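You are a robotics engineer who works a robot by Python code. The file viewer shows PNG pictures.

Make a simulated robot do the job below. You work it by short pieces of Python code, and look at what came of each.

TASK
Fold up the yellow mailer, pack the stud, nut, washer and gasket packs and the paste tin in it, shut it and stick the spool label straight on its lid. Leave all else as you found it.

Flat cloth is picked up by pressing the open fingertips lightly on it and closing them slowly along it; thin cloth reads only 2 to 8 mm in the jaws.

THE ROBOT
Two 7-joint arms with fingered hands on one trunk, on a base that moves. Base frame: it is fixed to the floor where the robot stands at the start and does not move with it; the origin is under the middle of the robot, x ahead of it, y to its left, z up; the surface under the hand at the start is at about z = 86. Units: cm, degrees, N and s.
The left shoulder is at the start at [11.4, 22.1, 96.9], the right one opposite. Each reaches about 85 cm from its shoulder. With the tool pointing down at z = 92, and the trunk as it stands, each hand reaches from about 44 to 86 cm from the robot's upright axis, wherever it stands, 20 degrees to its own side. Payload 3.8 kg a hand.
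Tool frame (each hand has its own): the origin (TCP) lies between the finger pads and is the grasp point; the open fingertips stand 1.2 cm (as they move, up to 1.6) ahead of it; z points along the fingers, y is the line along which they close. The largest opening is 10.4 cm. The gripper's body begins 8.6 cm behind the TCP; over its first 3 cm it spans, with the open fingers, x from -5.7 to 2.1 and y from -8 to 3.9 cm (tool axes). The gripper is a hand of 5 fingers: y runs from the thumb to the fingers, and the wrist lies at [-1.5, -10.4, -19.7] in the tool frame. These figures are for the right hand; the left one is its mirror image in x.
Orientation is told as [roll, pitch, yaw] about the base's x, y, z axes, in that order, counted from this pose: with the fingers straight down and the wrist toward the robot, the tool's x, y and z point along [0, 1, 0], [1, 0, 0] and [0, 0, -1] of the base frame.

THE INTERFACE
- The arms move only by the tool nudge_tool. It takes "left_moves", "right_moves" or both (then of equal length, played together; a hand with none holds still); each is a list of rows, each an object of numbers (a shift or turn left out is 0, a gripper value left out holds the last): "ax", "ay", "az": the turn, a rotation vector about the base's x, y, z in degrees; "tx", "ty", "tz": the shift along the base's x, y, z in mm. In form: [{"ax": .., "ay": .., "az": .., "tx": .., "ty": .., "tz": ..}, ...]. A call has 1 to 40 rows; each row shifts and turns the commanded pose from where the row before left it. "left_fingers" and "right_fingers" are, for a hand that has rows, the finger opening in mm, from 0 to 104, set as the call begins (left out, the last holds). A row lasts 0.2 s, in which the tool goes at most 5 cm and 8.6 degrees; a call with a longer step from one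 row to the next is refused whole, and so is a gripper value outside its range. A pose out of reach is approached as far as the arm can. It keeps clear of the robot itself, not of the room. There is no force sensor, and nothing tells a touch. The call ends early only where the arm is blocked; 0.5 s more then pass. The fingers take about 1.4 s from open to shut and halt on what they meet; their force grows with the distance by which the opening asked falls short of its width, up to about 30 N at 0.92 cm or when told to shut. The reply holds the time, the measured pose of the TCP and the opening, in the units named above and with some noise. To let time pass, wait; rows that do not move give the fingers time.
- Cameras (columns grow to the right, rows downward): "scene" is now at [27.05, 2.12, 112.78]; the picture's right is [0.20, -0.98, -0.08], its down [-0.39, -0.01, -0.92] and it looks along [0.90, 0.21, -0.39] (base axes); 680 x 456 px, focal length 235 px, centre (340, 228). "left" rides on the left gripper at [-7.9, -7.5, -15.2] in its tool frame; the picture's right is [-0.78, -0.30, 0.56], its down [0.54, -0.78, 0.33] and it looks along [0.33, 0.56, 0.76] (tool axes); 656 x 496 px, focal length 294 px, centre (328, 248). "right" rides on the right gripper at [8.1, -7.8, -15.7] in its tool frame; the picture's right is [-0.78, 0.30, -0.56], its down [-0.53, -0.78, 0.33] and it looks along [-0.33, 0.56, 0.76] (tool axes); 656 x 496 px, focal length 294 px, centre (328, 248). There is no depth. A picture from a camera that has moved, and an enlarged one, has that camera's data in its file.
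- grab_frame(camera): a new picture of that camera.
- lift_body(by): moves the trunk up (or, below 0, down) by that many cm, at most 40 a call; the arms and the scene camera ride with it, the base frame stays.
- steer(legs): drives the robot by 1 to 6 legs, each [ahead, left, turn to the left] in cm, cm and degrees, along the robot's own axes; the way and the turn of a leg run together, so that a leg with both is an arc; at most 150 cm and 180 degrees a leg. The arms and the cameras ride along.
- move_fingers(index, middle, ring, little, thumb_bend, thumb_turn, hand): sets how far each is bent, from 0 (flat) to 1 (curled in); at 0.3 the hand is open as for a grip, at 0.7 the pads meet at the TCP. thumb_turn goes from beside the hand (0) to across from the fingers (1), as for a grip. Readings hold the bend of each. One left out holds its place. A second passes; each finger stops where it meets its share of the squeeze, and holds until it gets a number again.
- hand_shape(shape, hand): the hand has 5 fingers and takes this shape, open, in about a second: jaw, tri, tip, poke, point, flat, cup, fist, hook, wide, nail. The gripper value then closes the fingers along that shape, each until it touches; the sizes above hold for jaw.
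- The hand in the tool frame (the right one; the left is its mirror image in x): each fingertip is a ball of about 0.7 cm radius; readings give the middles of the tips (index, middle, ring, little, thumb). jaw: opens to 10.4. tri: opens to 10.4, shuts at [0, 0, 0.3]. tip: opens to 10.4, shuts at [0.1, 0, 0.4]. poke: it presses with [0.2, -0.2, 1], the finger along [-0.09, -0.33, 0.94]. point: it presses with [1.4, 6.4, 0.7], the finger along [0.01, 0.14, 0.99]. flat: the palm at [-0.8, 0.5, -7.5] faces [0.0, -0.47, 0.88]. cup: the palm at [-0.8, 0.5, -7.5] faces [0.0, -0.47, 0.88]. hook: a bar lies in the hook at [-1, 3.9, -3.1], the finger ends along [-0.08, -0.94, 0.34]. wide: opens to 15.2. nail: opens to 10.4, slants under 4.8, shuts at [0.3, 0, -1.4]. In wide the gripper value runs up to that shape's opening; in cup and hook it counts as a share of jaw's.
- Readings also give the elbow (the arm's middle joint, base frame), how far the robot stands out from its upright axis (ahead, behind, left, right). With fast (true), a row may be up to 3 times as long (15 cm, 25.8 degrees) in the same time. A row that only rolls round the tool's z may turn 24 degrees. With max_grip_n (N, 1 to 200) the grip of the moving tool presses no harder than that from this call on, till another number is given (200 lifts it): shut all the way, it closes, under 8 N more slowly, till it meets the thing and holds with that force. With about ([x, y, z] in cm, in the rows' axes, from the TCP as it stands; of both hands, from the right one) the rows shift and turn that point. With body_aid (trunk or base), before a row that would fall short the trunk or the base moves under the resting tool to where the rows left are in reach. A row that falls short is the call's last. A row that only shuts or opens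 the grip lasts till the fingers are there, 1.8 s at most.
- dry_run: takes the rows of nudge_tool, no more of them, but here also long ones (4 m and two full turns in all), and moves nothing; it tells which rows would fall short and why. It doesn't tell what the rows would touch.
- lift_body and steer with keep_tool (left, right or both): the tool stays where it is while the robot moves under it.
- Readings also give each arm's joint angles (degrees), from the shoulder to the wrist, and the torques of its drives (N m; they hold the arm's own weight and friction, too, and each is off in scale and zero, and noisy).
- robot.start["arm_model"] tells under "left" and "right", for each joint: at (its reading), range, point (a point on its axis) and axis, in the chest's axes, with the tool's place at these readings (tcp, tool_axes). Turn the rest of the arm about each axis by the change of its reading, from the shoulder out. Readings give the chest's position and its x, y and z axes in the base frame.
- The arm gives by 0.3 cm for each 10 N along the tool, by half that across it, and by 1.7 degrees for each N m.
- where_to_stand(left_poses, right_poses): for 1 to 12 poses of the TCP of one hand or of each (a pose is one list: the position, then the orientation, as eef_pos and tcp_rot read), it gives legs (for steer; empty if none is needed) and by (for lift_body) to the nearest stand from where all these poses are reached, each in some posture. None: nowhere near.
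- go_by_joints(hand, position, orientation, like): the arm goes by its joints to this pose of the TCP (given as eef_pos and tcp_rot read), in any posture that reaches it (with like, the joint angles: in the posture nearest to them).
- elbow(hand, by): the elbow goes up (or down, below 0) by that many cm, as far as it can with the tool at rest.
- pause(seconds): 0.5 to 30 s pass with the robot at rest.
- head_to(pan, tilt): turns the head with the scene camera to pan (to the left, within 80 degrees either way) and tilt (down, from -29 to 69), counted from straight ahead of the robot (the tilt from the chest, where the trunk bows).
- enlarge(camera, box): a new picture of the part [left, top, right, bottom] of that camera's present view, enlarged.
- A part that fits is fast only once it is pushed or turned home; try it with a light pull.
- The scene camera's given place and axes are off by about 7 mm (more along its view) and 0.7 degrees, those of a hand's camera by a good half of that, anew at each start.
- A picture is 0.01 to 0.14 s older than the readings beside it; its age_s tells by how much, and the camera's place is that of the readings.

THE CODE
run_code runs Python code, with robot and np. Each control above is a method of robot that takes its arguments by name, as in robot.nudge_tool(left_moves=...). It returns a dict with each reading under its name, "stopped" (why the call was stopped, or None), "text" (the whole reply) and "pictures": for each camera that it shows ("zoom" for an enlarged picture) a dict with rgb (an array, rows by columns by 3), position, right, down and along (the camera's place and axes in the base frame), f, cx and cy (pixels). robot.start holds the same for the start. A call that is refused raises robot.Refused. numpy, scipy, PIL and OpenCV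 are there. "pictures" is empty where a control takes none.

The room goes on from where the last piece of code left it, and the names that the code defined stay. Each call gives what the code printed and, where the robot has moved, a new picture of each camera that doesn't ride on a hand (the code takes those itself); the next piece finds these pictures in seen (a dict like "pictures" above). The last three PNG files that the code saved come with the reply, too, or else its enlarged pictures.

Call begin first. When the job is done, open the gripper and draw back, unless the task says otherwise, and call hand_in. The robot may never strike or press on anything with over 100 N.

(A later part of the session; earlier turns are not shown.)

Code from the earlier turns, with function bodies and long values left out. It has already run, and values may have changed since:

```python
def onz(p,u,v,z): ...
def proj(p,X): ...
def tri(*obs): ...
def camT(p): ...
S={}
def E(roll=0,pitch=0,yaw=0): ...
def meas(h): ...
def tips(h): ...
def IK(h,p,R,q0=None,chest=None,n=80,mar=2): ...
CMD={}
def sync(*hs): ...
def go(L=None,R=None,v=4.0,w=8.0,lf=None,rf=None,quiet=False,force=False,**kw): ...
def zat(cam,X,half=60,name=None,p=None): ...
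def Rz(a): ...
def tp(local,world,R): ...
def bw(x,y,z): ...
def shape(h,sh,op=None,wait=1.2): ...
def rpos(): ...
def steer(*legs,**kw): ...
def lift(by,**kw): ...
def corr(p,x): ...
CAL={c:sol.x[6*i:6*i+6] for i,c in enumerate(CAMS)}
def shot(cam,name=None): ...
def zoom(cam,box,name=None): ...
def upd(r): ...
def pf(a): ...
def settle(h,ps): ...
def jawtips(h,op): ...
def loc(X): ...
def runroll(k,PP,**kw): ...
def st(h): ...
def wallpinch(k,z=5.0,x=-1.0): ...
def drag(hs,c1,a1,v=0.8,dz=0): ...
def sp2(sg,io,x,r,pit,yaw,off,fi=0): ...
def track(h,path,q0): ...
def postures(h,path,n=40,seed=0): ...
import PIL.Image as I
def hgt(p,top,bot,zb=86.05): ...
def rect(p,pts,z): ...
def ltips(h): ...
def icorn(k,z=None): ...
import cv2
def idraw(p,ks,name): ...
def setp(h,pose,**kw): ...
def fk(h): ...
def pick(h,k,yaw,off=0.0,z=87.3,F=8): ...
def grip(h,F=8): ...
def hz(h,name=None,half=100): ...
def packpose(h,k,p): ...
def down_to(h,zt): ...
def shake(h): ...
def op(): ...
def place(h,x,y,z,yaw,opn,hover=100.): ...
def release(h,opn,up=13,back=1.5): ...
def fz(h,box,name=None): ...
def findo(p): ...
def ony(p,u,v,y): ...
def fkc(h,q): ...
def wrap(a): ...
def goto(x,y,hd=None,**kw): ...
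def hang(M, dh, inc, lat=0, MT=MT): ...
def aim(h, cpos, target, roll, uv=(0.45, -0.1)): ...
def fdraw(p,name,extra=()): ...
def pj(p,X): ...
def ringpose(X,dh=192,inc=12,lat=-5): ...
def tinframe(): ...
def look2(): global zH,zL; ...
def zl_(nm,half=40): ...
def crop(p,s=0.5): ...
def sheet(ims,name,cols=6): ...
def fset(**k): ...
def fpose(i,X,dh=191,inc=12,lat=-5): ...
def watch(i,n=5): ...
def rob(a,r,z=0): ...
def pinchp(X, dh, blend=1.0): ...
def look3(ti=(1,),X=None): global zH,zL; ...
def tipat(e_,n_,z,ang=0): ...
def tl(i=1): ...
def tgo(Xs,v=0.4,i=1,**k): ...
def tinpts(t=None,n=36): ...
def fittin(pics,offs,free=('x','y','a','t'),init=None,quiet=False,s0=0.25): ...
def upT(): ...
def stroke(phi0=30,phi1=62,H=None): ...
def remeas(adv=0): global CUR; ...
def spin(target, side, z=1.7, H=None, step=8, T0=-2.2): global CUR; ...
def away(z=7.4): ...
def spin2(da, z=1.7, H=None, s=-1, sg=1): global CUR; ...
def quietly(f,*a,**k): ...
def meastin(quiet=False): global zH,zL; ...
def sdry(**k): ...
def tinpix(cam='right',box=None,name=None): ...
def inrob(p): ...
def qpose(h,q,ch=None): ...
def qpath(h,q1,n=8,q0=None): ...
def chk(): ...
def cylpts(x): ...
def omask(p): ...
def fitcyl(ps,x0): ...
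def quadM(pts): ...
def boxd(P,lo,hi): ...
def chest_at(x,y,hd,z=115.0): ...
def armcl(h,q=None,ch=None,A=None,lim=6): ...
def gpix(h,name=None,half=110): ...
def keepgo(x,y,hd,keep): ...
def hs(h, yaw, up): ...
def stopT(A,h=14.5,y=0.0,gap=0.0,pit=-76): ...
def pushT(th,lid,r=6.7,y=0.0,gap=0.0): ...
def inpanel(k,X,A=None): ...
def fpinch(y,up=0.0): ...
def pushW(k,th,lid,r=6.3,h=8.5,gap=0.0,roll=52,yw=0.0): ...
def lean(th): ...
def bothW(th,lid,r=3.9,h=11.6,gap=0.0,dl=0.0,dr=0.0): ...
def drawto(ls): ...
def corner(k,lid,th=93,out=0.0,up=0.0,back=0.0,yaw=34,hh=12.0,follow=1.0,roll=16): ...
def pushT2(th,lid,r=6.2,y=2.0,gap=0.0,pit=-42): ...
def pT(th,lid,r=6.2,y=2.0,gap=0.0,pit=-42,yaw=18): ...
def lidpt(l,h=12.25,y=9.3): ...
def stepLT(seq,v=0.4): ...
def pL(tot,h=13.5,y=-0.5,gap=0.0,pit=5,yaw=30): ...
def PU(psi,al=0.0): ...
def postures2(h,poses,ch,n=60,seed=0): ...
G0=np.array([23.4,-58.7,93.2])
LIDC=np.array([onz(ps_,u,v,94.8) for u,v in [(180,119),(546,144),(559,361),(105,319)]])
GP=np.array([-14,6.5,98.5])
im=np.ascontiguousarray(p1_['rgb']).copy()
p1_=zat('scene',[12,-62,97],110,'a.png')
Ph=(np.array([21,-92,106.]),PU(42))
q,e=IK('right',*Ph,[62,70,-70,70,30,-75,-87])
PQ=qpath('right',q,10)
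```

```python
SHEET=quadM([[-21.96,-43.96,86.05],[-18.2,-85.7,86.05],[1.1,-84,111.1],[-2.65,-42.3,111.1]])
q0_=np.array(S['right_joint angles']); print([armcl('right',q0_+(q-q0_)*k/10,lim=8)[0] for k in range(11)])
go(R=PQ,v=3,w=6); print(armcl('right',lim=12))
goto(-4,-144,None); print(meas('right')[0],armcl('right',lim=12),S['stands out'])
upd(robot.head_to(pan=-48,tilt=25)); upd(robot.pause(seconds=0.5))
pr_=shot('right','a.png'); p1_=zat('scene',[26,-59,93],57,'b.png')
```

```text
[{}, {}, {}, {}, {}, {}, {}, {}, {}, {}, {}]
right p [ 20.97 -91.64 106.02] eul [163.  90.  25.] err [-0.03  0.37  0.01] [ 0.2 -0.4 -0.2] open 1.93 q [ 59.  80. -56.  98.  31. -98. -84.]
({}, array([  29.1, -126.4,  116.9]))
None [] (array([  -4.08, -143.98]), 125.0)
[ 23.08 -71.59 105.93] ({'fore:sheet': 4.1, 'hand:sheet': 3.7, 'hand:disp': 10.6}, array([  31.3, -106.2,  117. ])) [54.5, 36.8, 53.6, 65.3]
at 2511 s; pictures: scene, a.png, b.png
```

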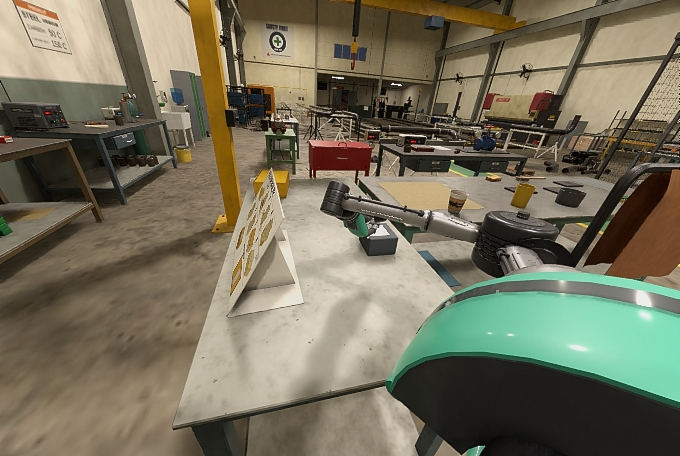

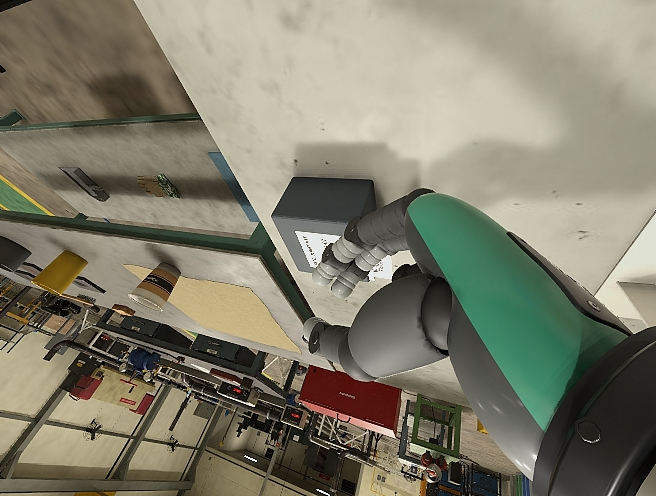

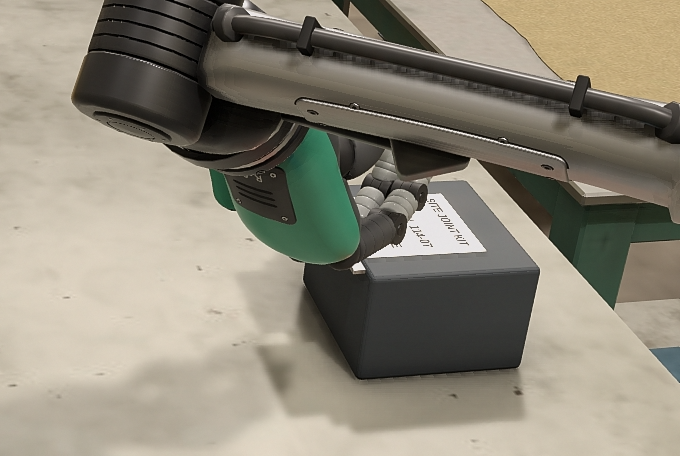

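```python
def tryp(h,P):
    q=S[h+'_joint angles']
    for p,R in P:
        q,e=IK(h,p,R,q); print(np.round(p,1),q.round(),round(e,2),armcl(h,q,lim=6))
V1=(np.array([22.5,-71.,99.5]),PU(50)); V2=(np.array([20.,-63.,96.]),PU(48))
tryp('right',[V1,V2,(np.array([20.5,-61,93.2]),PU(38)),(G0,PU(38)),(G0,PU(30))])
go(R=[V1],v=2,w=4); upd(robot.pause(seconds=0.6)); v1=zat('right',[27,-58.7,93.2],120,'a.png'); print(armcl('right',lim=8))
```

```text
[ 22.5 -71.   99.5] [ 53.  82. -60. 100.  29. -85. -80.] 0.02 ({'fore:sheet': 3.6, 'hand:sheet': 2.2, 'hand:disp': 5.7}, array([  32.3, -107.1,  116.7]))
[ 20. -63.  96.] [ 58.  63. -60.  72.  22. -80. -88.] 0.01 ({'fore:sheet': 2.8, 'hand:sheet': 2.3, 'hand:disp': 1.2}, array([  24.7, -103. ,  111.7]))
[ 20.5 -61.   93.2] [ 64.  49. -60.  48.  18. -78. -87.] 0.01 ({'fore:sheet': 3.6, 'hand:sheet': 3.3, 'hand:disp': 0.5}, array([  17.9, -101.2,  110.1]))
[ 23.4 -58.7  93.2] [ 67.  45. -60.  35.  17. -70. -91.] 0.03 ({'hand:sheet': 5.7, 'hand:disp': -0.8}, array([  15.9, -100.6,  110.7]))
[ 23.4 -58.7  93.2] [ 77.  30. -56.   5.   9. -64. -92.] 1.08 ({'fore:sheet': 1.9, 'hand:sheet': 4.9, 'hand:disp': -0.8}, array([   7.5, -100. ,  113.1]))
right p [ 22.66 -71.06  99.37] eul [-78.  90. 152.] err [ 0.16 -0.06 -0.13] [ 0.   0.1 -0.1] open 1.93 q [ 52.  82. -60. 100.  29. -85. -80.]
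({'fore:sheet': 3.7, 'hand:sheet': 2.4, 'hand:disp': 5.6}, array([  32.3, -107.1,  116.7]))
at 2513 s; pictures: scene, a.png
```

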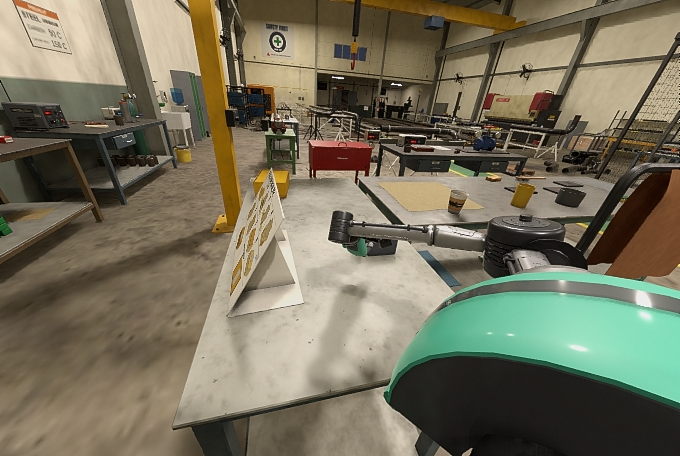

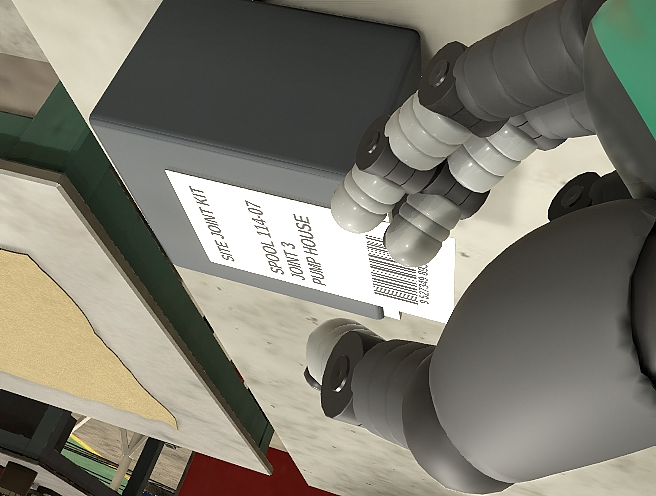

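```python
V2=(np.array([19.8,-62.5,93.4]),PU(47))
tryp('right',[(np.array([20.5,-67,96.5]),PU(50)),V2])
go(R=[(np.array([20.5,-67,96.5]),PU(50)),V2],v=1.2,w=3); upd(robot.pause(seconds=0.6)); v2=zat('right',[26,-58.7,93.2],120,'a.png'); print(armcl('right',lim=8))
p1_=zat('scene',[22,-60,93],57,'b.png')
```

```text
[ 20.5 -67.   96.5] [ 54.  72. -60.  87.  25. -82. -83.] 0.01 ({'fore:sheet': 3.0, 'hand:sheet': 2.3, 'hand:disp': 1.8}, array([  28.6, -104.9,  113.4]))
[ 19.8 -62.5  93.4] [ 58.  59. -60.  66.  20. -77. -86.] 0.0 ({'fore:sheet': 4.1, 'hand:sheet': 3.6, 'hand:disp': 1.1}, array([  23.2, -102.7,  110.6]))
right p [ 19.84 -62.43  93.41] eul [ 57.  90. -76.] err [0.04 0.07 0.01] [-0.1 -0.  -0.1] open 1.93 q [ 58.  59. -60.  66.  20. -77. -86.]
({'fore:sheet': 4.1, 'hand:sheet': 3.6, 'hand:disp': 1.1}, array([  23.2, -102.7,  110.6]))
at 2516 s; pictures: scene, a.png, b.png
```

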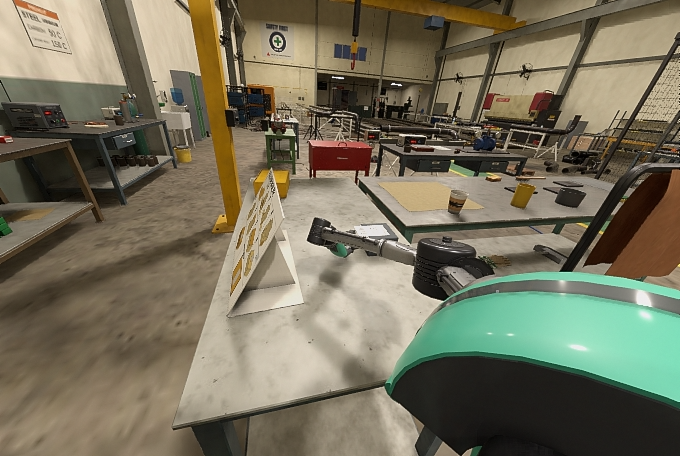

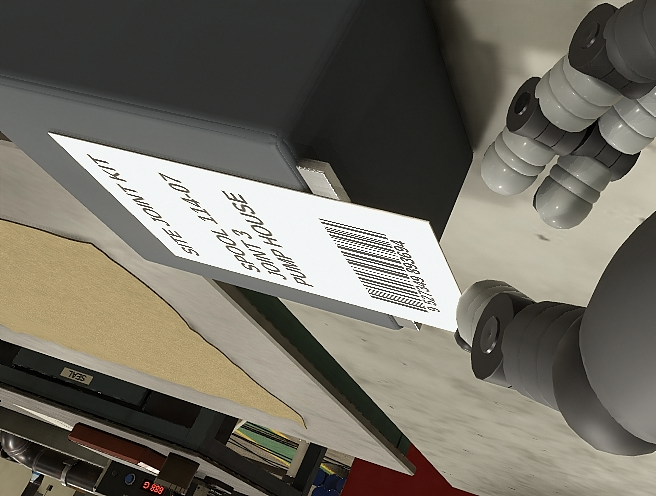

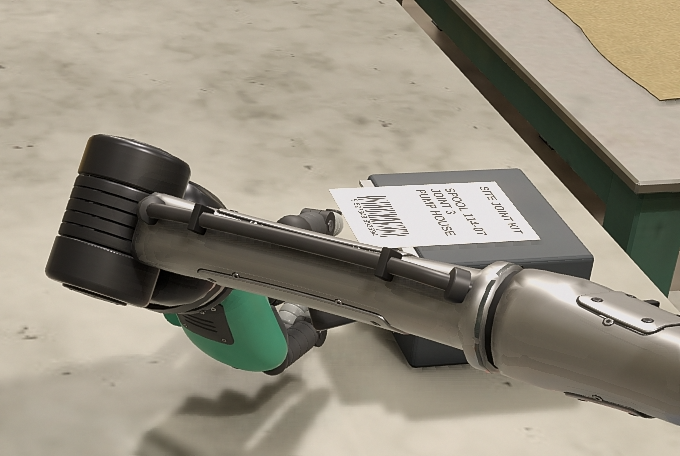

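```python
A1=tri((v1,165,169),(v2,48,132)) if False else None
def tri2(obs):
    M=np.zeros((3,3)); bb=np.zeros(3); rays=[]
    for p,u,v in obs:
        o=np.array(p['position'],float); d=onz(p,u,v,80.)-o; d/=np.linalg.norm(d); Q=np.eye(3)-np.outer(d,d); M+=Q; bb+=Q@o; rays.append((o,Q))
    X=np.linalg.solve(M,bb); return X.round(2),[round(float(np.linalg.norm(Q@(X-o))),2) for o,Q in rays]
print('far,-y',tri2([(v1,165,169),(v2,48,132)]),tri2([(v1,165,169),(v2,48,132),(p1_,540,239)]))
print('far,+y',tri2([(v1,211,262),(v2,171,255)]),tri2([(v1,211,262),(v2,171,255),(p1_,496,181)]))
print('near,-y',tri2([(v1,455,239),(v2,428,221)]))
for zz in (93.1,93.25):
    print(zz,[onz(v2,u,v,zz).round(2).tolist() for u,v in [(48,132),(171,255),(428,221),(455,331),(328,168),(352,203),(420,330),(297,160),(280,137)]])
    print(zz,[onz(p1_,u,v,zz).round(2).tolist() for u,v in [(540,239),(496,181),(329,189)]])
```

```text
far,-y (array([ 32.93, -62.95,  93.53]), [0.0, 0.0]) (array([ 33.79, -62.23,  93.09]), [0.39, 0.11, 0.42])
far,+y (array([ 32.72, -55.97,  93.79]), [0.04, 0.04]) (array([ 33.49, -55.22,  93.46]), [0.42, 0.14, 0.54])
near,-y (array([ 21.64, -63.03,  93.61]), [0.05, 0.05])
93.1 [[34.01, -61.98, 93.1], [34.41, -53.81, 93.1], [22.09, -62.01, 93.1], [23.05, -54.02, 93.1], [24.28, -63.65, 93.1], [24.19, -62.01, 93.1], [24.53, -53.09, 93.1], [25.1, -63.71, 93.1], [25.17, -64.67, 93.1]]
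93.1 [[34.07, -62.59, 93.1], [34.26, -54.89, 93.1], [22.68, -54.85, 93.1]]
93.25 [[33.63, -62.32, 93.25], [34.03, -54.31, 93.25], [21.95, -62.34, 93.25], [22.89, -54.52, 93.25], [24.1, -63.96, 93.25], [24.0, -62.35, 93.25], [24.34, -53.61, 93.25], [24.9, -64.01, 93.25], [24.97, -64.95, 93.25]]
93.25 [[33.93, -62.83, 93.25], [34.13, -55.16, 93.25], [22.59, -55.12, 93.25]]
at 2516 s; pictures: none, as the robot has not moved
```

```python
go(R=[(np.array([19.3,-62.5,93.5]),PU(47))],v=1,quiet=True)
shape('right','tip',18,2.0)
print(S['right_fingertips'])
steer(list(Rz(-rpos()[1])[:2,:2]@np.array([2.0,2.5]))+[0],keep_tool='right'); sync('left','right')
V3=(np.array([20.0,-60.6,93.5]),PU(42)); tryp('right',[V3,(np.array([22.8,-58.9,93.5]),PU(42))])
go(R=[V3],v=0.8,w=2); upd(robot.pause(seconds=0.6))
def tipov(p,h,name,pts=()):
    im=np.ascontiguousarray(p['rgb']).copy()
    for i in (0,4):
        X=tips(h)[i]; u=proj(p,X); r=p['f']*0.7/((X-np.array(p['position']))@np.array(p['along']))
        cv2.circle(im,(int(u[0]*16),int(u[1]*16)),int(r*16),(255,0,255),1,cv2.LINE_AA,4)
    for poly in pts: cv2.polylines(im,[np.round(proj(p,np.array(poly))*16).astype(np.int32)],True,(0,160,255),1,cv2.LINE_AA,4)
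    I.fromarray(im).save(name)
v3=zat('right',[23,-58.7,93.4],70,None); tipov(v3,'right','a.png')
v4=zat('right',[26,-58.7,93.2],120,'b.png')
```

```text
[[0.04, 1.56, 0.43], [-0.82, -0.47, -4.67], [-2.53, -0.73, -5.51], [-3.61, -0.85, -6.13], [0.01, -1.7, 0.31]]
None [] (array([  -2.28, -141.63]), 124.9)
[ 20.  -60.6  93.5] [ 60.  54. -60.  61.  19. -82. -85.] 0.01 ({'fore:sheet': 3.6, 'hand:sheet': 3.2, 'hand:disp': 1.4}, array([ 22.3, -99.6, 110. ]))
[ 22.8 -58.9  93.5] [ 61.  54. -60.  56.  19. -77. -87.] 0.0 ({'fore:sheet': 5.9, 'hand:sheet': 5.5, 'hand:disp': -0.7}, array([ 22.3, -99.5, 110.3]))
right p [ 20.01 -60.38  93.57] eul [ 61.  90. -77.] err [0.01 0.22 0.07] [-0.1 -0.   0. ] open 2.02 q [ 60.  54. -60.  61.  19. -82. -85.]
at 2525 s; pictures: scene, a.png, b.png
```

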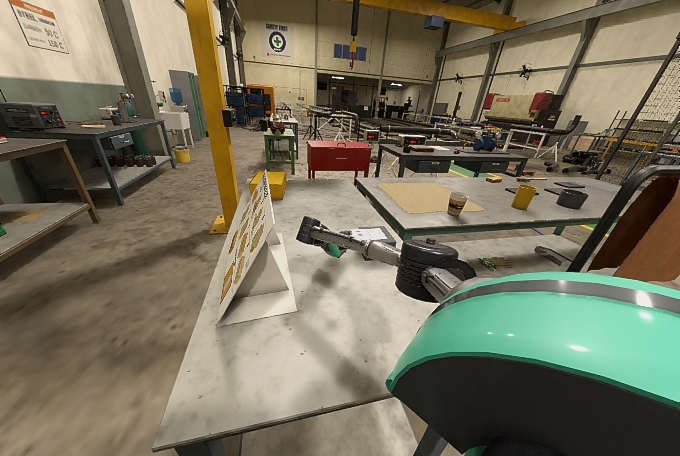

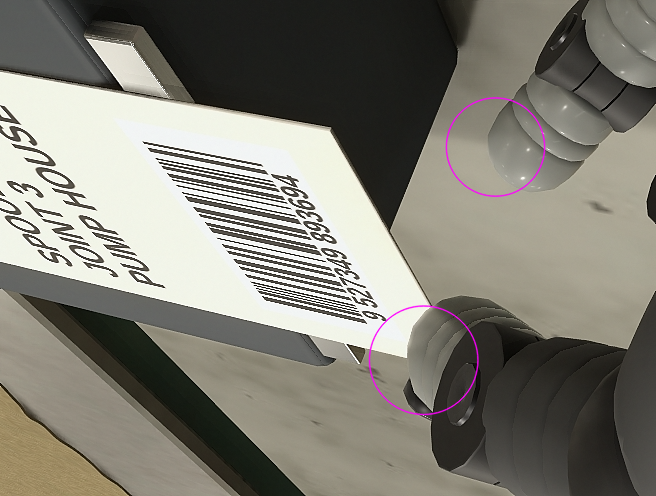

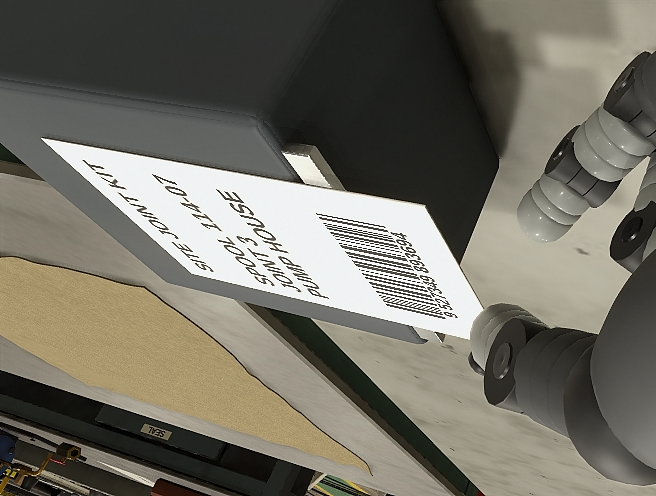

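```python
print(CAL)
r_raw=robot.enlarge(camera='right',box=[int(x) for x in (proj(shot('right'),meas('right')[0])[0]-60,proj(shot('right'),meas('right')[0])[1]-45,proj(shot('right'),meas('right')[0])[0]+60,proj(shot('right'),meas('right')[0])[1]+45)])
praw=camT(r_raw['pictures']['zoom']); tipov(praw,'right','a.png'); tipov(corr(praw,CAL['right']),'right','b.png')
```

```text
{'left': array([-0.28, -0.16, -1.42,  0.05,  0.05, -0.03]), 'right': array([ 0.12, -0.11,  0.64, -0.46, -0.26, -0.1 ]), 'scene': array([ 0.63,  0.59,  0.31,  0.17,  0.1 , -0.01])}
at 2525 s; pictures: a.png, b.png
```

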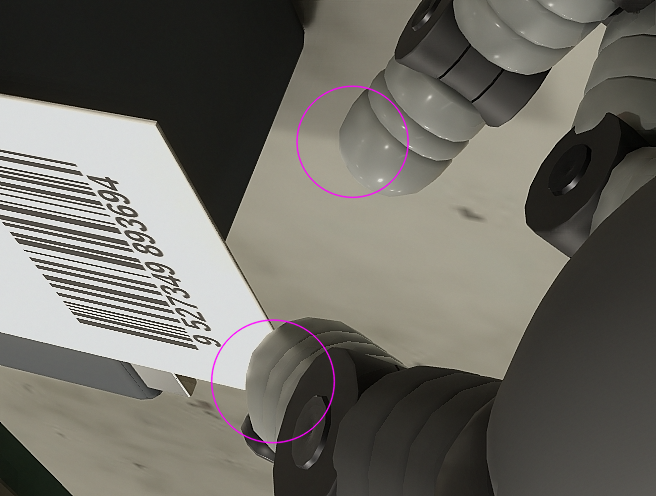

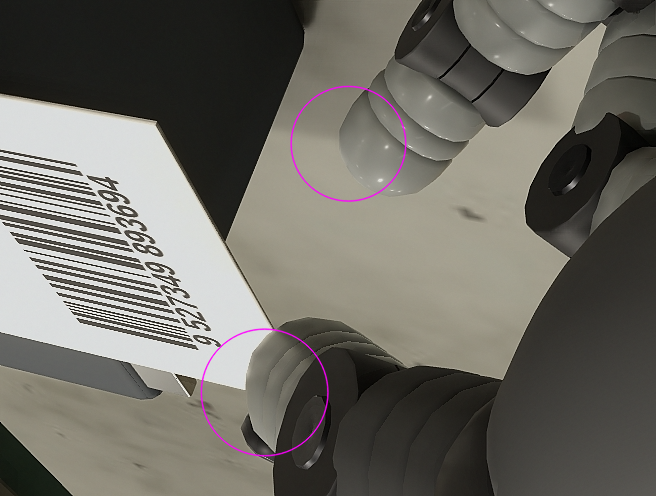

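```python
shape('left','tip',18,2.0); print(S['left_fingertips'],S['right_fingertips'])
u_=proj(shot('left'),meas('left')[0])
r_raw=robot.enlarge(camera='left',box=[int(x) for x in (u_[0]-60,u_[1]-45,u_[0]+60,u_[1]+45)])
praw=camT(r_raw['pictures']['zoom']); tipov(praw,'left','a.png'); tipov(corr(praw,CAL['left']),'left','b.png')
tipov(zat('scene',meas('left')[0],57),'left','c.png') if proj(shot('scene'),meas('left')[0])[0]>0 else None
```

```text
[[-0.05, 1.48, 0.46], [0.85, -0.41, -4.72], [2.53, -0.79, -5.48], [3.65, -0.8, -6.23], [0.02, -1.7, 0.35]] [[0.04, 1.56, 0.43], [-0.82, -0.47, -4.67], [-2.53, -0.73, -5.51], [-3.61, -0.85, -6.13], [0.01, -1.7, 0.31]]
at 2531 s; pictures: scene, a.png, b.png
```

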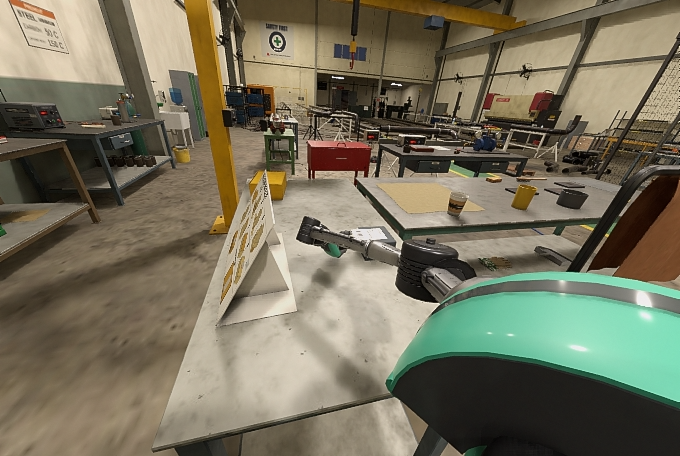

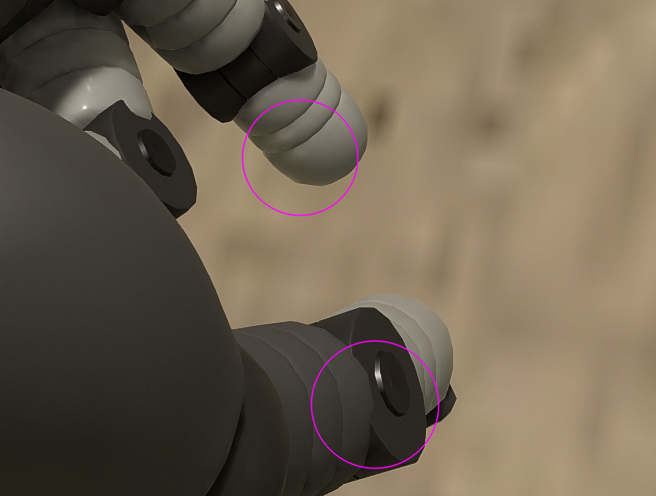

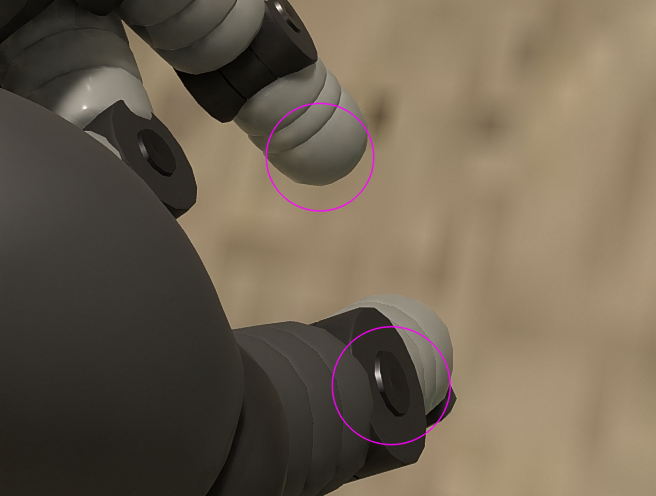

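```python
DXR=np.array([-0.52,0.08,0,0,0,0])
def cr(p): return corr(p,DXR)
c1,c2,c3,c4=cr(v1),cr(v2),cr(v3),cr(v4)
print('far,-y',tri2([(c1,165,169),(c2,48,132),(c4,41,138)]),tri2([(c1,165,169),(c2,48,132),(c4,41,138),(p1_,540,239)]))
print('far,+y',tri2([(c1,211,262),(c2,171,255),(c4,191,274)]),tri2([(c1,211,262),(c2,171,255),(c4,191,274),(p1_,496,181)]))
print('near,-y',tri2([(c1,455,239),(c2,428,221),(c4,424,205),(c3,331,127)]))
print('bar top corner',tri2([(c2,328,168),(c4,311,153),(c3,130,42)]))
for zz in (93.2,93.4):
    print(zz,[onz(c4,u,v,zz).round(2).tolist() for u,v in [(41,138),(191,274),(424,205),(470,338),(311,153),(333,188),(441,342)]])
tipov(c3,'right','a.png')
```

```text
far,-y (array([ 33.5 , -62.81,  93.68]), [0.01, 0.06, 0.04]) (array([ 33.74, -62.69,  93.51]), [0.17, 0.1, 0.11, 0.34])
far,+y (array([ 33.47, -55.43,  93.8 ]), [0.05, 0.15, 0.11]) (array([ 33.65, -55.37,  93.69]), [0.2, 0.1, 0.21, 0.4])
near,-y (array([ 22.2 , -62.59,  93.59]), [0.07, 0.12, 0.03, 0.06])
bar top corner (array([ 24.94, -63.39,  93.21]), [0.03, 0.02, 0.05])
93.2 [[34.72, -61.89, 93.2], [34.9, -53.69, 93.2], [22.58, -61.89, 93.2], [23.79, -53.83, 93.2], [24.91, -63.4, 93.2], [25.01, -61.95, 93.2], [25.13, -52.82, 93.2]]
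93.4 [[34.19, -62.27, 93.4], [34.37, -54.28, 93.4], [22.36, -62.27, 93.4], [23.54, -54.42, 93.4], [24.64, -63.73, 93.4], [24.73, -62.32, 93.4], [24.85, -53.43, 93.4]]
at 2531 s; pictures: a.png
```

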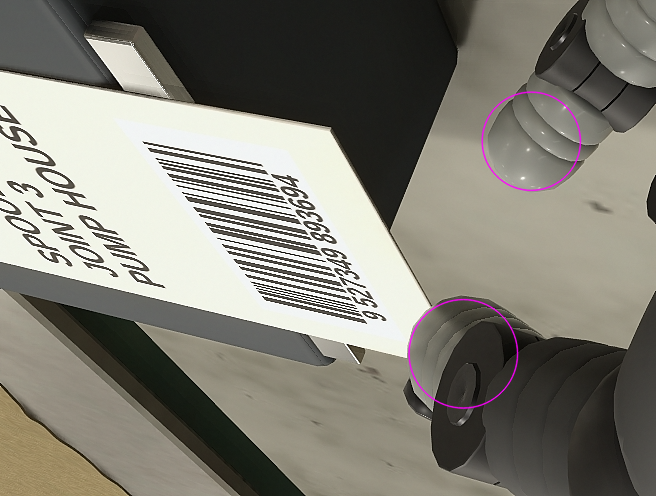

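```python
Rl=PU(42); Gp=np.array([23.75,-58.85,93.47])
pg=tp([0.03,-0.07,0.38],Gp,Rl)
settle('right',(pg[0]+[-3,-0.8,0],Rl))
go(R=[(pg[0]+[-1.2,-0.2,0],Rl)],v=0.5,quiet=True); upd(robot.pause(seconds=0.5))
w1=cr(zat('right',Gp,70,None)); tipov(w1,'right','a.png'); print(tips('right')[[0,4]])
d=pg[0]-meas('right')[0]
go(R=[(CMD['right'][0]+d,Rl)],v=0.3); upd(robot.pause(seconds=0.5))
w2=cr(zat('right',Gp,70,None)); tipov(w2,'right','b.png'); print(tips('right')[[0,4]])
p2_=zat('scene',[25,-59,93],57,'c.png')
```

```text
[[ 22.49 -59.14  91.8 ]
 [ 22.38 -59.19  95.06]]
right p [ 23.5  -59.01  93.31] eul [ 59.  90. -79.] err [-0.05 -0.04 -0.13] [-0.2 -0.  -0.1] open 2.02 q [ 60.  55. -59.  57.  19. -77. -87.]
[[ 23.87 -58.77  91.76]
 [ 23.76 -58.82  95.02]]
at 2535 s; pictures: scene, a.png, b.png, c.png
```

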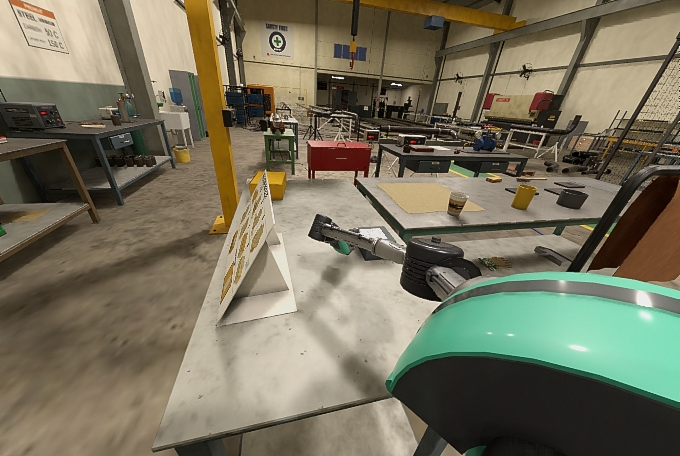

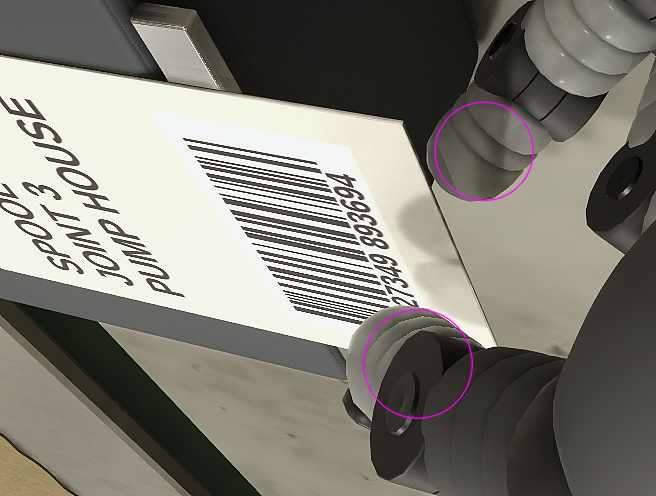

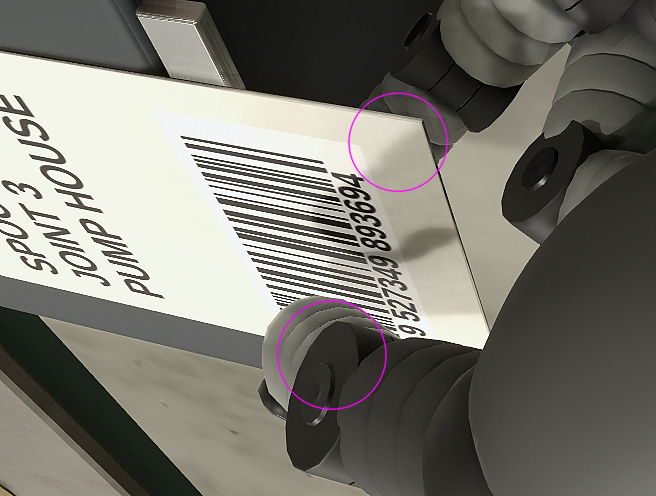

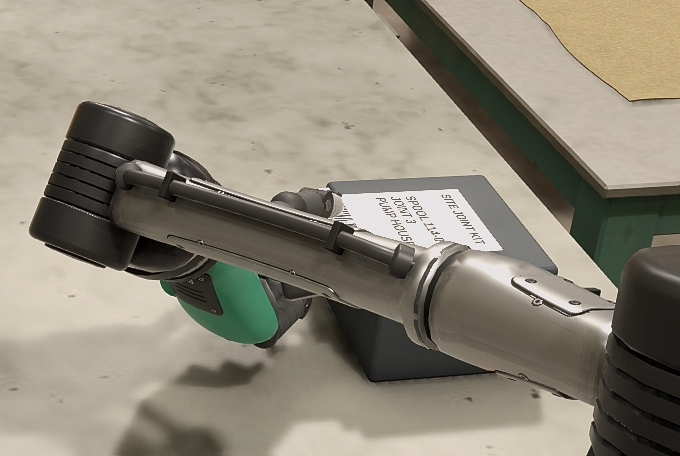

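```python
p_,R_=CMD['right']
setp('right',(p_+[0,0,0.1],R_),force=True,rf=7,max_grip_n=10); upd(robot.pause(seconds=1.0))
print(tips('right')[[0,4]]); w3=cr(zat('right',Gp,70,'a.png'))
p_,R_=CMD['right']
setp('right',(p_+[0,0,0.005],R_),force=True,rf=0,max_grip_n=10); upd(robot.pause(seconds=1.2))
print(tips('right')[[0,4]],S['right_fingertips'],op()); w4=cr(zat('right',[26,-58.8,93.5],120,'b.png'))
p2_=zat('scene',[25,-59,93],57,'c.png')
```

```text
code13:37: UserWarning: Gimbal lock detected. Setting third angle to zero since it is not possible to uniquely determine all angles.
  if not quiet: rep(*paths)
right p [ 23.5  -59.07  93.46] eul [138.  90.   0.] err [-0.06 -0.1  -0.08] [-0.  -0.   0.1] open 1.26 q [ 60.  55. -59.  57.  19. -77. -88.]
[[ 23.9  -58.88  92.5 ]
 [ 23.79 -58.93  94.54]]
right p [ 23.52 -59.02  93.47] eul [ 62.  90. -76.] err [-0.03 -0.05 -0.08] [-0.1 -0.   0.1] open 0.01 q [ 60.  55. -59.  57.  19. -77. -88.]
[[ 23.89 -59.    93.17]
 [ 23.67 -58.92  94.37]] [[0.22, 0.31, 0.37], [-0.84, -0.34, -5.56], [-2.48, -0.62, -6.32], [-3.71, -0.65, -6.88], [0.02, -0.89, 0.26]] (1.52, 0.01)
at 2539 s; pictures: scene, a.png, b.png, c.png
```

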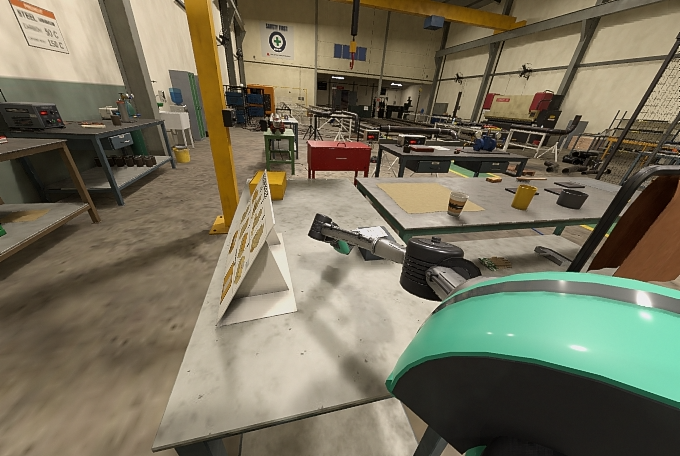

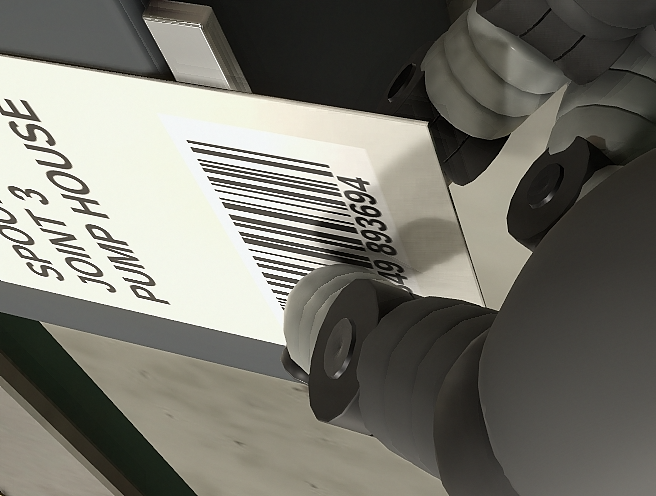

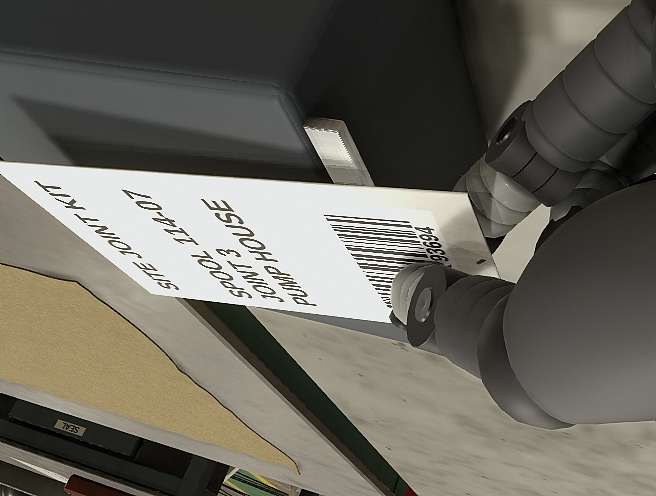

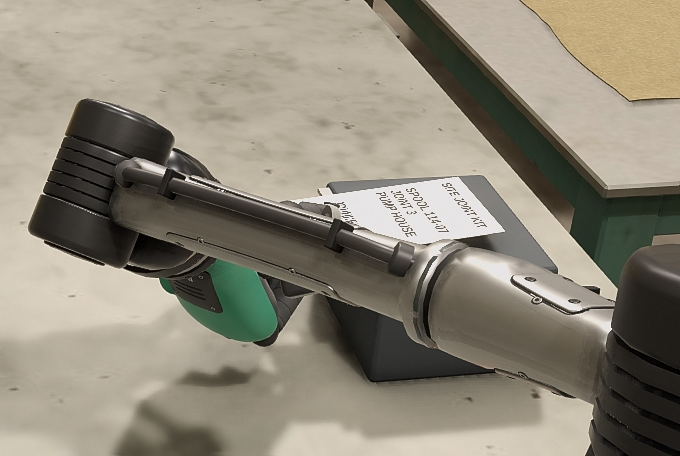

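```python
import warnings; warnings.filterwarnings('ignore')
p_,R_=CMD['right']
setp('right',[(p_+[-0.3,0,1.0],R_),(p_+[0,0,4.0],R_)],v=0.5,w=2,quiet=True); upd(robot.pause(seconds=0.5))
u_=proj(shot('right'),meas('right')[0]+meas('right')[1]@[2.5,0,3.5]); LB=[int(u_[0]-130),int(u_[1]-98),int(u_[0]+130),int(u_[1]+98)]
w5=cr(zoom('right',LB,'a.png')); print(S['right_fingertips'][0],S['right_fingertips'][4])
upd(robot.pause(seconds=4)); w6=cr(zoom('right',LB,'b.png')); print(S['right_fingertips'][0],S['right_fingertips'][4])
p2_=zat('scene',[27,-59,96],57,'c.png')
```

```text
[0.22, 0.31, 0.37] [-0.02, -0.68, 0.26]
[0.21, 0.37, 0.41] [-0.02, -0.68, 0.26]
at 2546 s; pictures: scene, a.png, b.png, c.png
```

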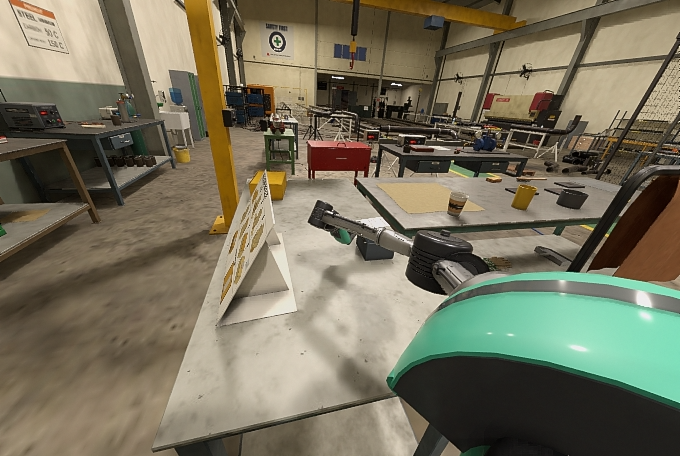

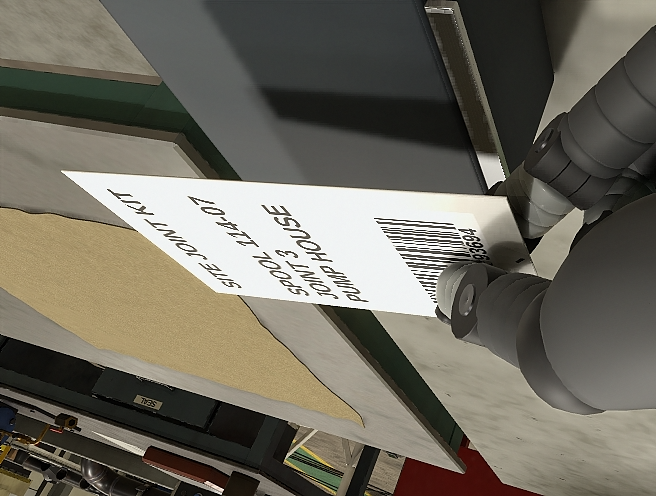

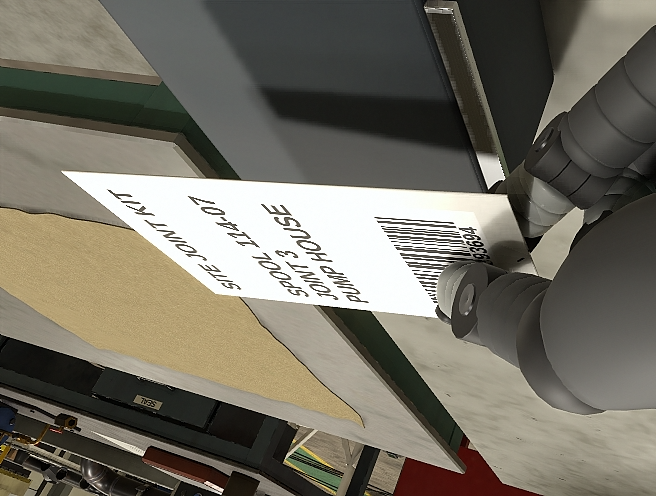

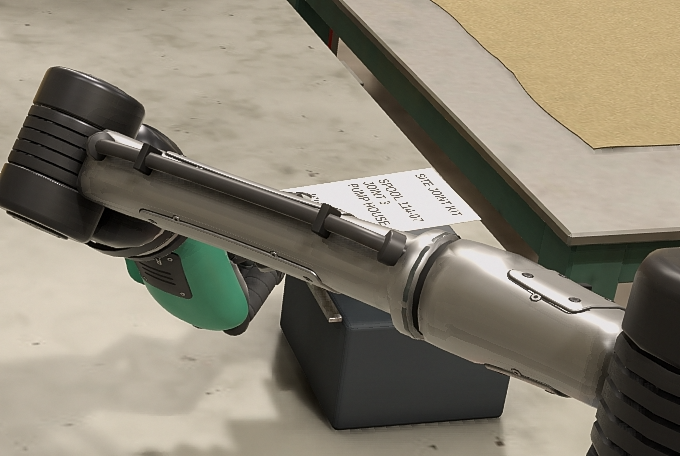

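```python
def labchk(name=None):
    z=cr(zoom('right',LB,name)); print('tips',S['right_fingertips'][0],S['right_fingertips'][4]); return z
p_,R_=CMD['right']
tryp('right',[(np.array([25,-64,106.]),PU(48))])
go(R=[(np.array([25,-64,106.]),PU(48))],v=1.5,w=3,quiet=True)
goto(-2,-168,None); labchk('a.png'); print(meas('right')[0])
Pc=[(np.array([18,-104,109.]),PU(65)),(rob(58,18,110),PU(112))]
tryp('right',Pc); print(sdry(R=Pc))
```

```text
[ 25. -64. 106.] [ 59.  76. -54.  89.  29. -89. -93.] 0.01 ({}, array([  31.9, -102.8,  116.1]))
None [] (array([  -1.42, -168.03]), 124.5)
tips [0.21, 0.37, 0.41] [-0.02, -0.68, 0.26]
[ 25.81 -90.78 105.72]
[  18. -104.  109.] [ 56.  95. -53. 130.  39. -92. -84.] 0.0 ({}, array([  38.2, -135. ,  121.3]))
[ -19.4 -110.   110. ] [  66.   43.  -58.  119.   24.  -95. -111.] 0.0 ({}, array([  17.6, -124.9,  110.1]))
every row is in reach
at 2550 s; pictures: scene, a.png
```

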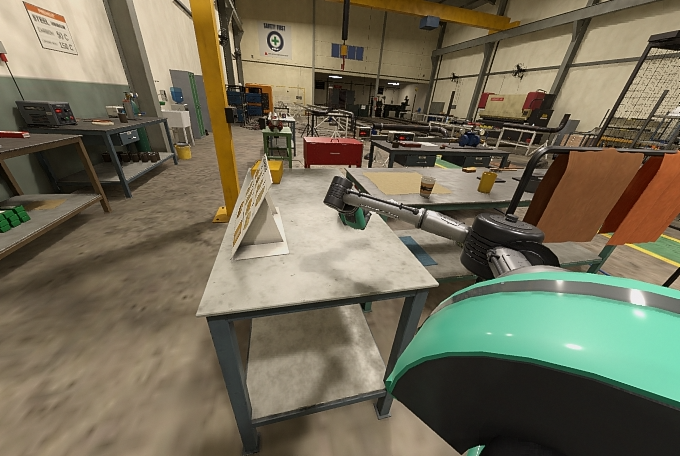

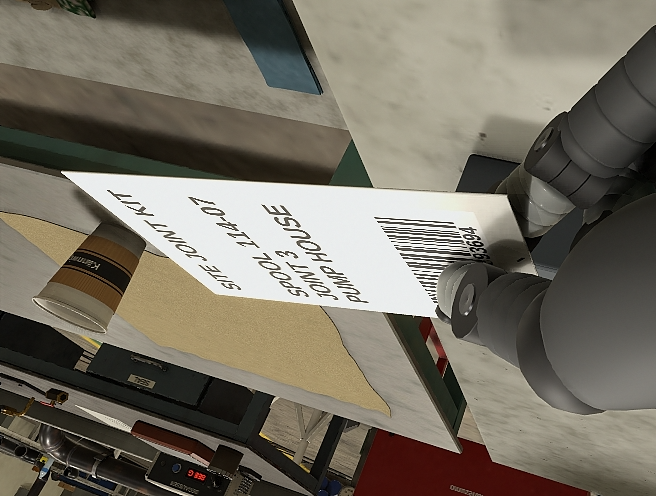

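```python
go(R=Pc,v=2.5,w=4,quiet=True); upd(robot.head_to(pan=0,tilt=28))
goto(-2,-168,90); labchk('a.png')
goto(-95,-168,90); labchk('b.png'); print(S['stands out'])
goto(-95,-22,90); labchk('c.png')
```

```text
None [] (array([  -2.04, -168.01]), 90.3)
tips [0.21, 0.37, 0.41] [-0.02, -0.68, 0.26]
None [] (array([ -98.52, -168.32]), 90.4)
tips [0.19, 0.31, 0.41] [-0.01, -0.81, 0.36]
[59.1, 37.3, 53.4, 47.9]
None [] (array([-95.34, -19.61]), 90.2)
tips [0.25, 0.37, 0.41] [-0.01, -0.7, 0.33]
at 2577 s; pictures: scene, a.png, b.png, c.png
```

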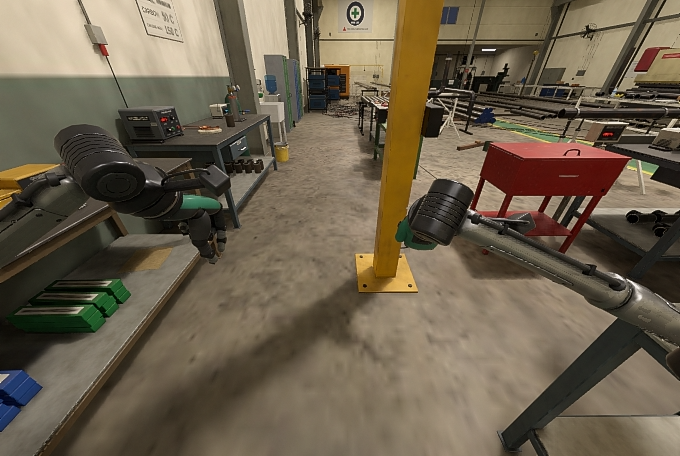

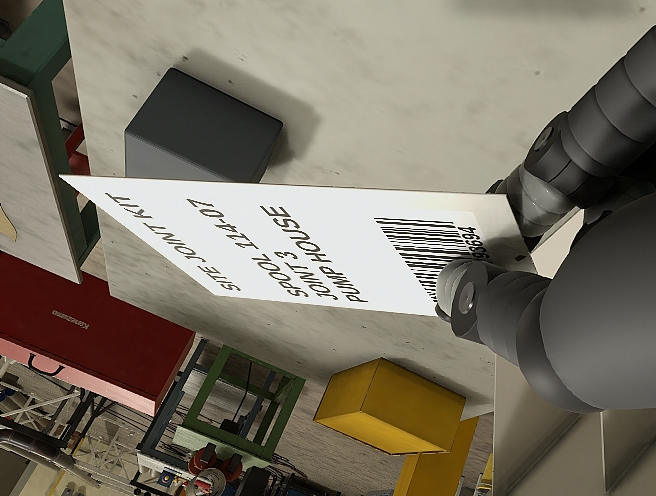

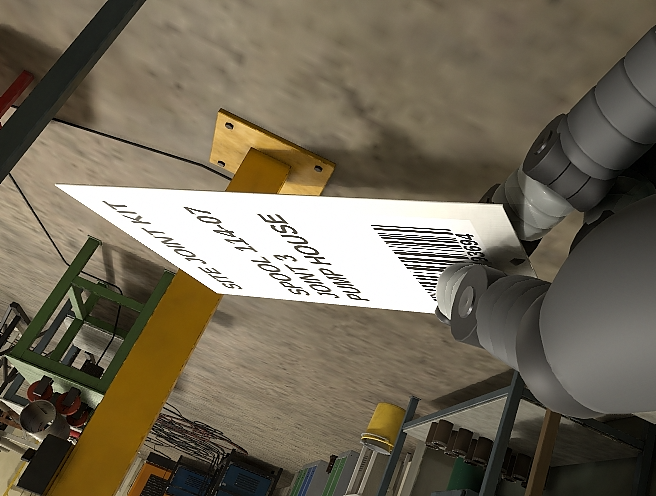

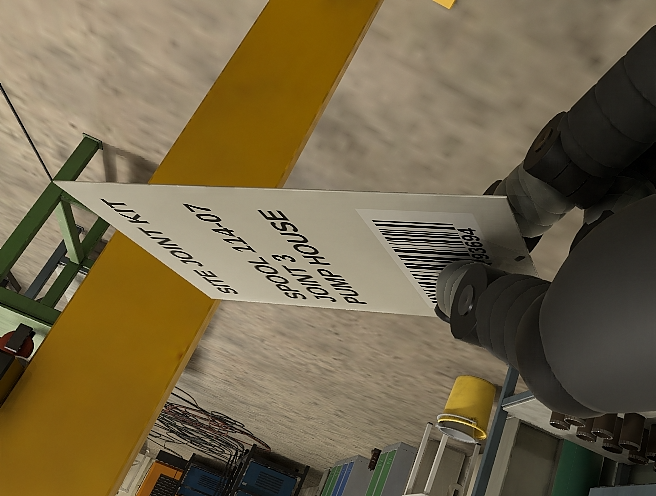

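```python
goto(-95,-18,10); labchk('a.png')
lift(6)
for b_ in [(-72,8,0),(-70,8,8),(-70,2,10),(-70,12,10)]:
    ch=chest_at(*b_,z=126); q=S['right_joint angles']
    for p,R in [(GP+[0,0,6],Rz(-6)@PU(42,5)),(GP,Rz(-6)@PU(42,30)),(GP+[-5,-4,-2],Rz(-6)@PU(42,25))]:
        q,e=IK('right',p,R,q,chest=ch); print(b_,q.round(),round(e,2),armcl('right',q,ch,lim=9))
```

```text
None [] (array([-95.04, -19.59]), 9.5)
None [] (array([-94.91, -17.66]), 9.5)
tips [0.19, 0.22, 0.37] [-0.01, -0.7, 0.33]
None [] [-96.79 -18.07 126.38]
(-72, 8, 0) [  58.   44.  -70.  113.   43.  -51. -143.] 0.03 ({'hand:box': 6.6}, array([-46.7, -32.3, 114.5]))
(-72, 8, 0) [  61.   38.  -71.   98.   73.  -58. -153.] 0.01 ({'hand:box': 1.9}, array([-44.6, -30. , 114.9]))
(-72, 8, 0) [  55.   51.  -73.  113.   64.  -51. -149.] 0.03 ({'hand:box': 0.7}, array([-49.4, -35. , 114.8]))
(-70, 8, 8) [  52.   57.  -67.  124.   38.  -52. -134.] 0.01 ({'hand:box': 6.6}, array([-43.6, -33.9, 115.7]))
(-70, 8, 8) [  56.   53.  -68.  110.   70.  -56. -146.] 0.03 ({'hand:box': 1.9}, array([-41.7, -32.1, 115.7]))
(-70, 8, 8) [  48.   65.  -69.  124.   60.  -48. -141.] 0.03 ({'hand:box': 0.7}, array([-46.5, -36.7, 117. ]))
(-70, 2, 10) [  54.   48.  -69.  121.   33.  -58. -129.] 0.0 ({'hand:box': 6.6}, array([-39.7, -35.3, 114.1]))
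(-70, 2, 10) [  56.   45.  -68.  108.   63.  -59. -138.] 0.01 ({'hand:box': 1.9}, array([-38.6, -33.9, 114.3]))
(-70, 2, 10) [  49.   57.  -70.  122.   52.  -53. -132.] 0.03 ({'hand:box': 0.7}, array([-42.6, -38.8, 114.7]))
(-70, 12, 10) [  49.   68.  -64.  128.   42.  -46. -136.] 0.0 ({'hand:box': 6.6}, array([-45.7, -32.8, 118.3]))
(-70, 12, 10) [  53.   63.  -66.  114.   75.  -53. -150.] 0.0 ({'hand:box': 1.9}, array([-43.4, -30.8, 117.5]))
(-70, 12, 10) [  45.   76.  -68.  126.   66.  -42. -147.] 0.04 ({'hand:box': 0.7}, array([-48.5, -34.8, 120. ]))
at 2583 s; pictures: scene, a.png
```

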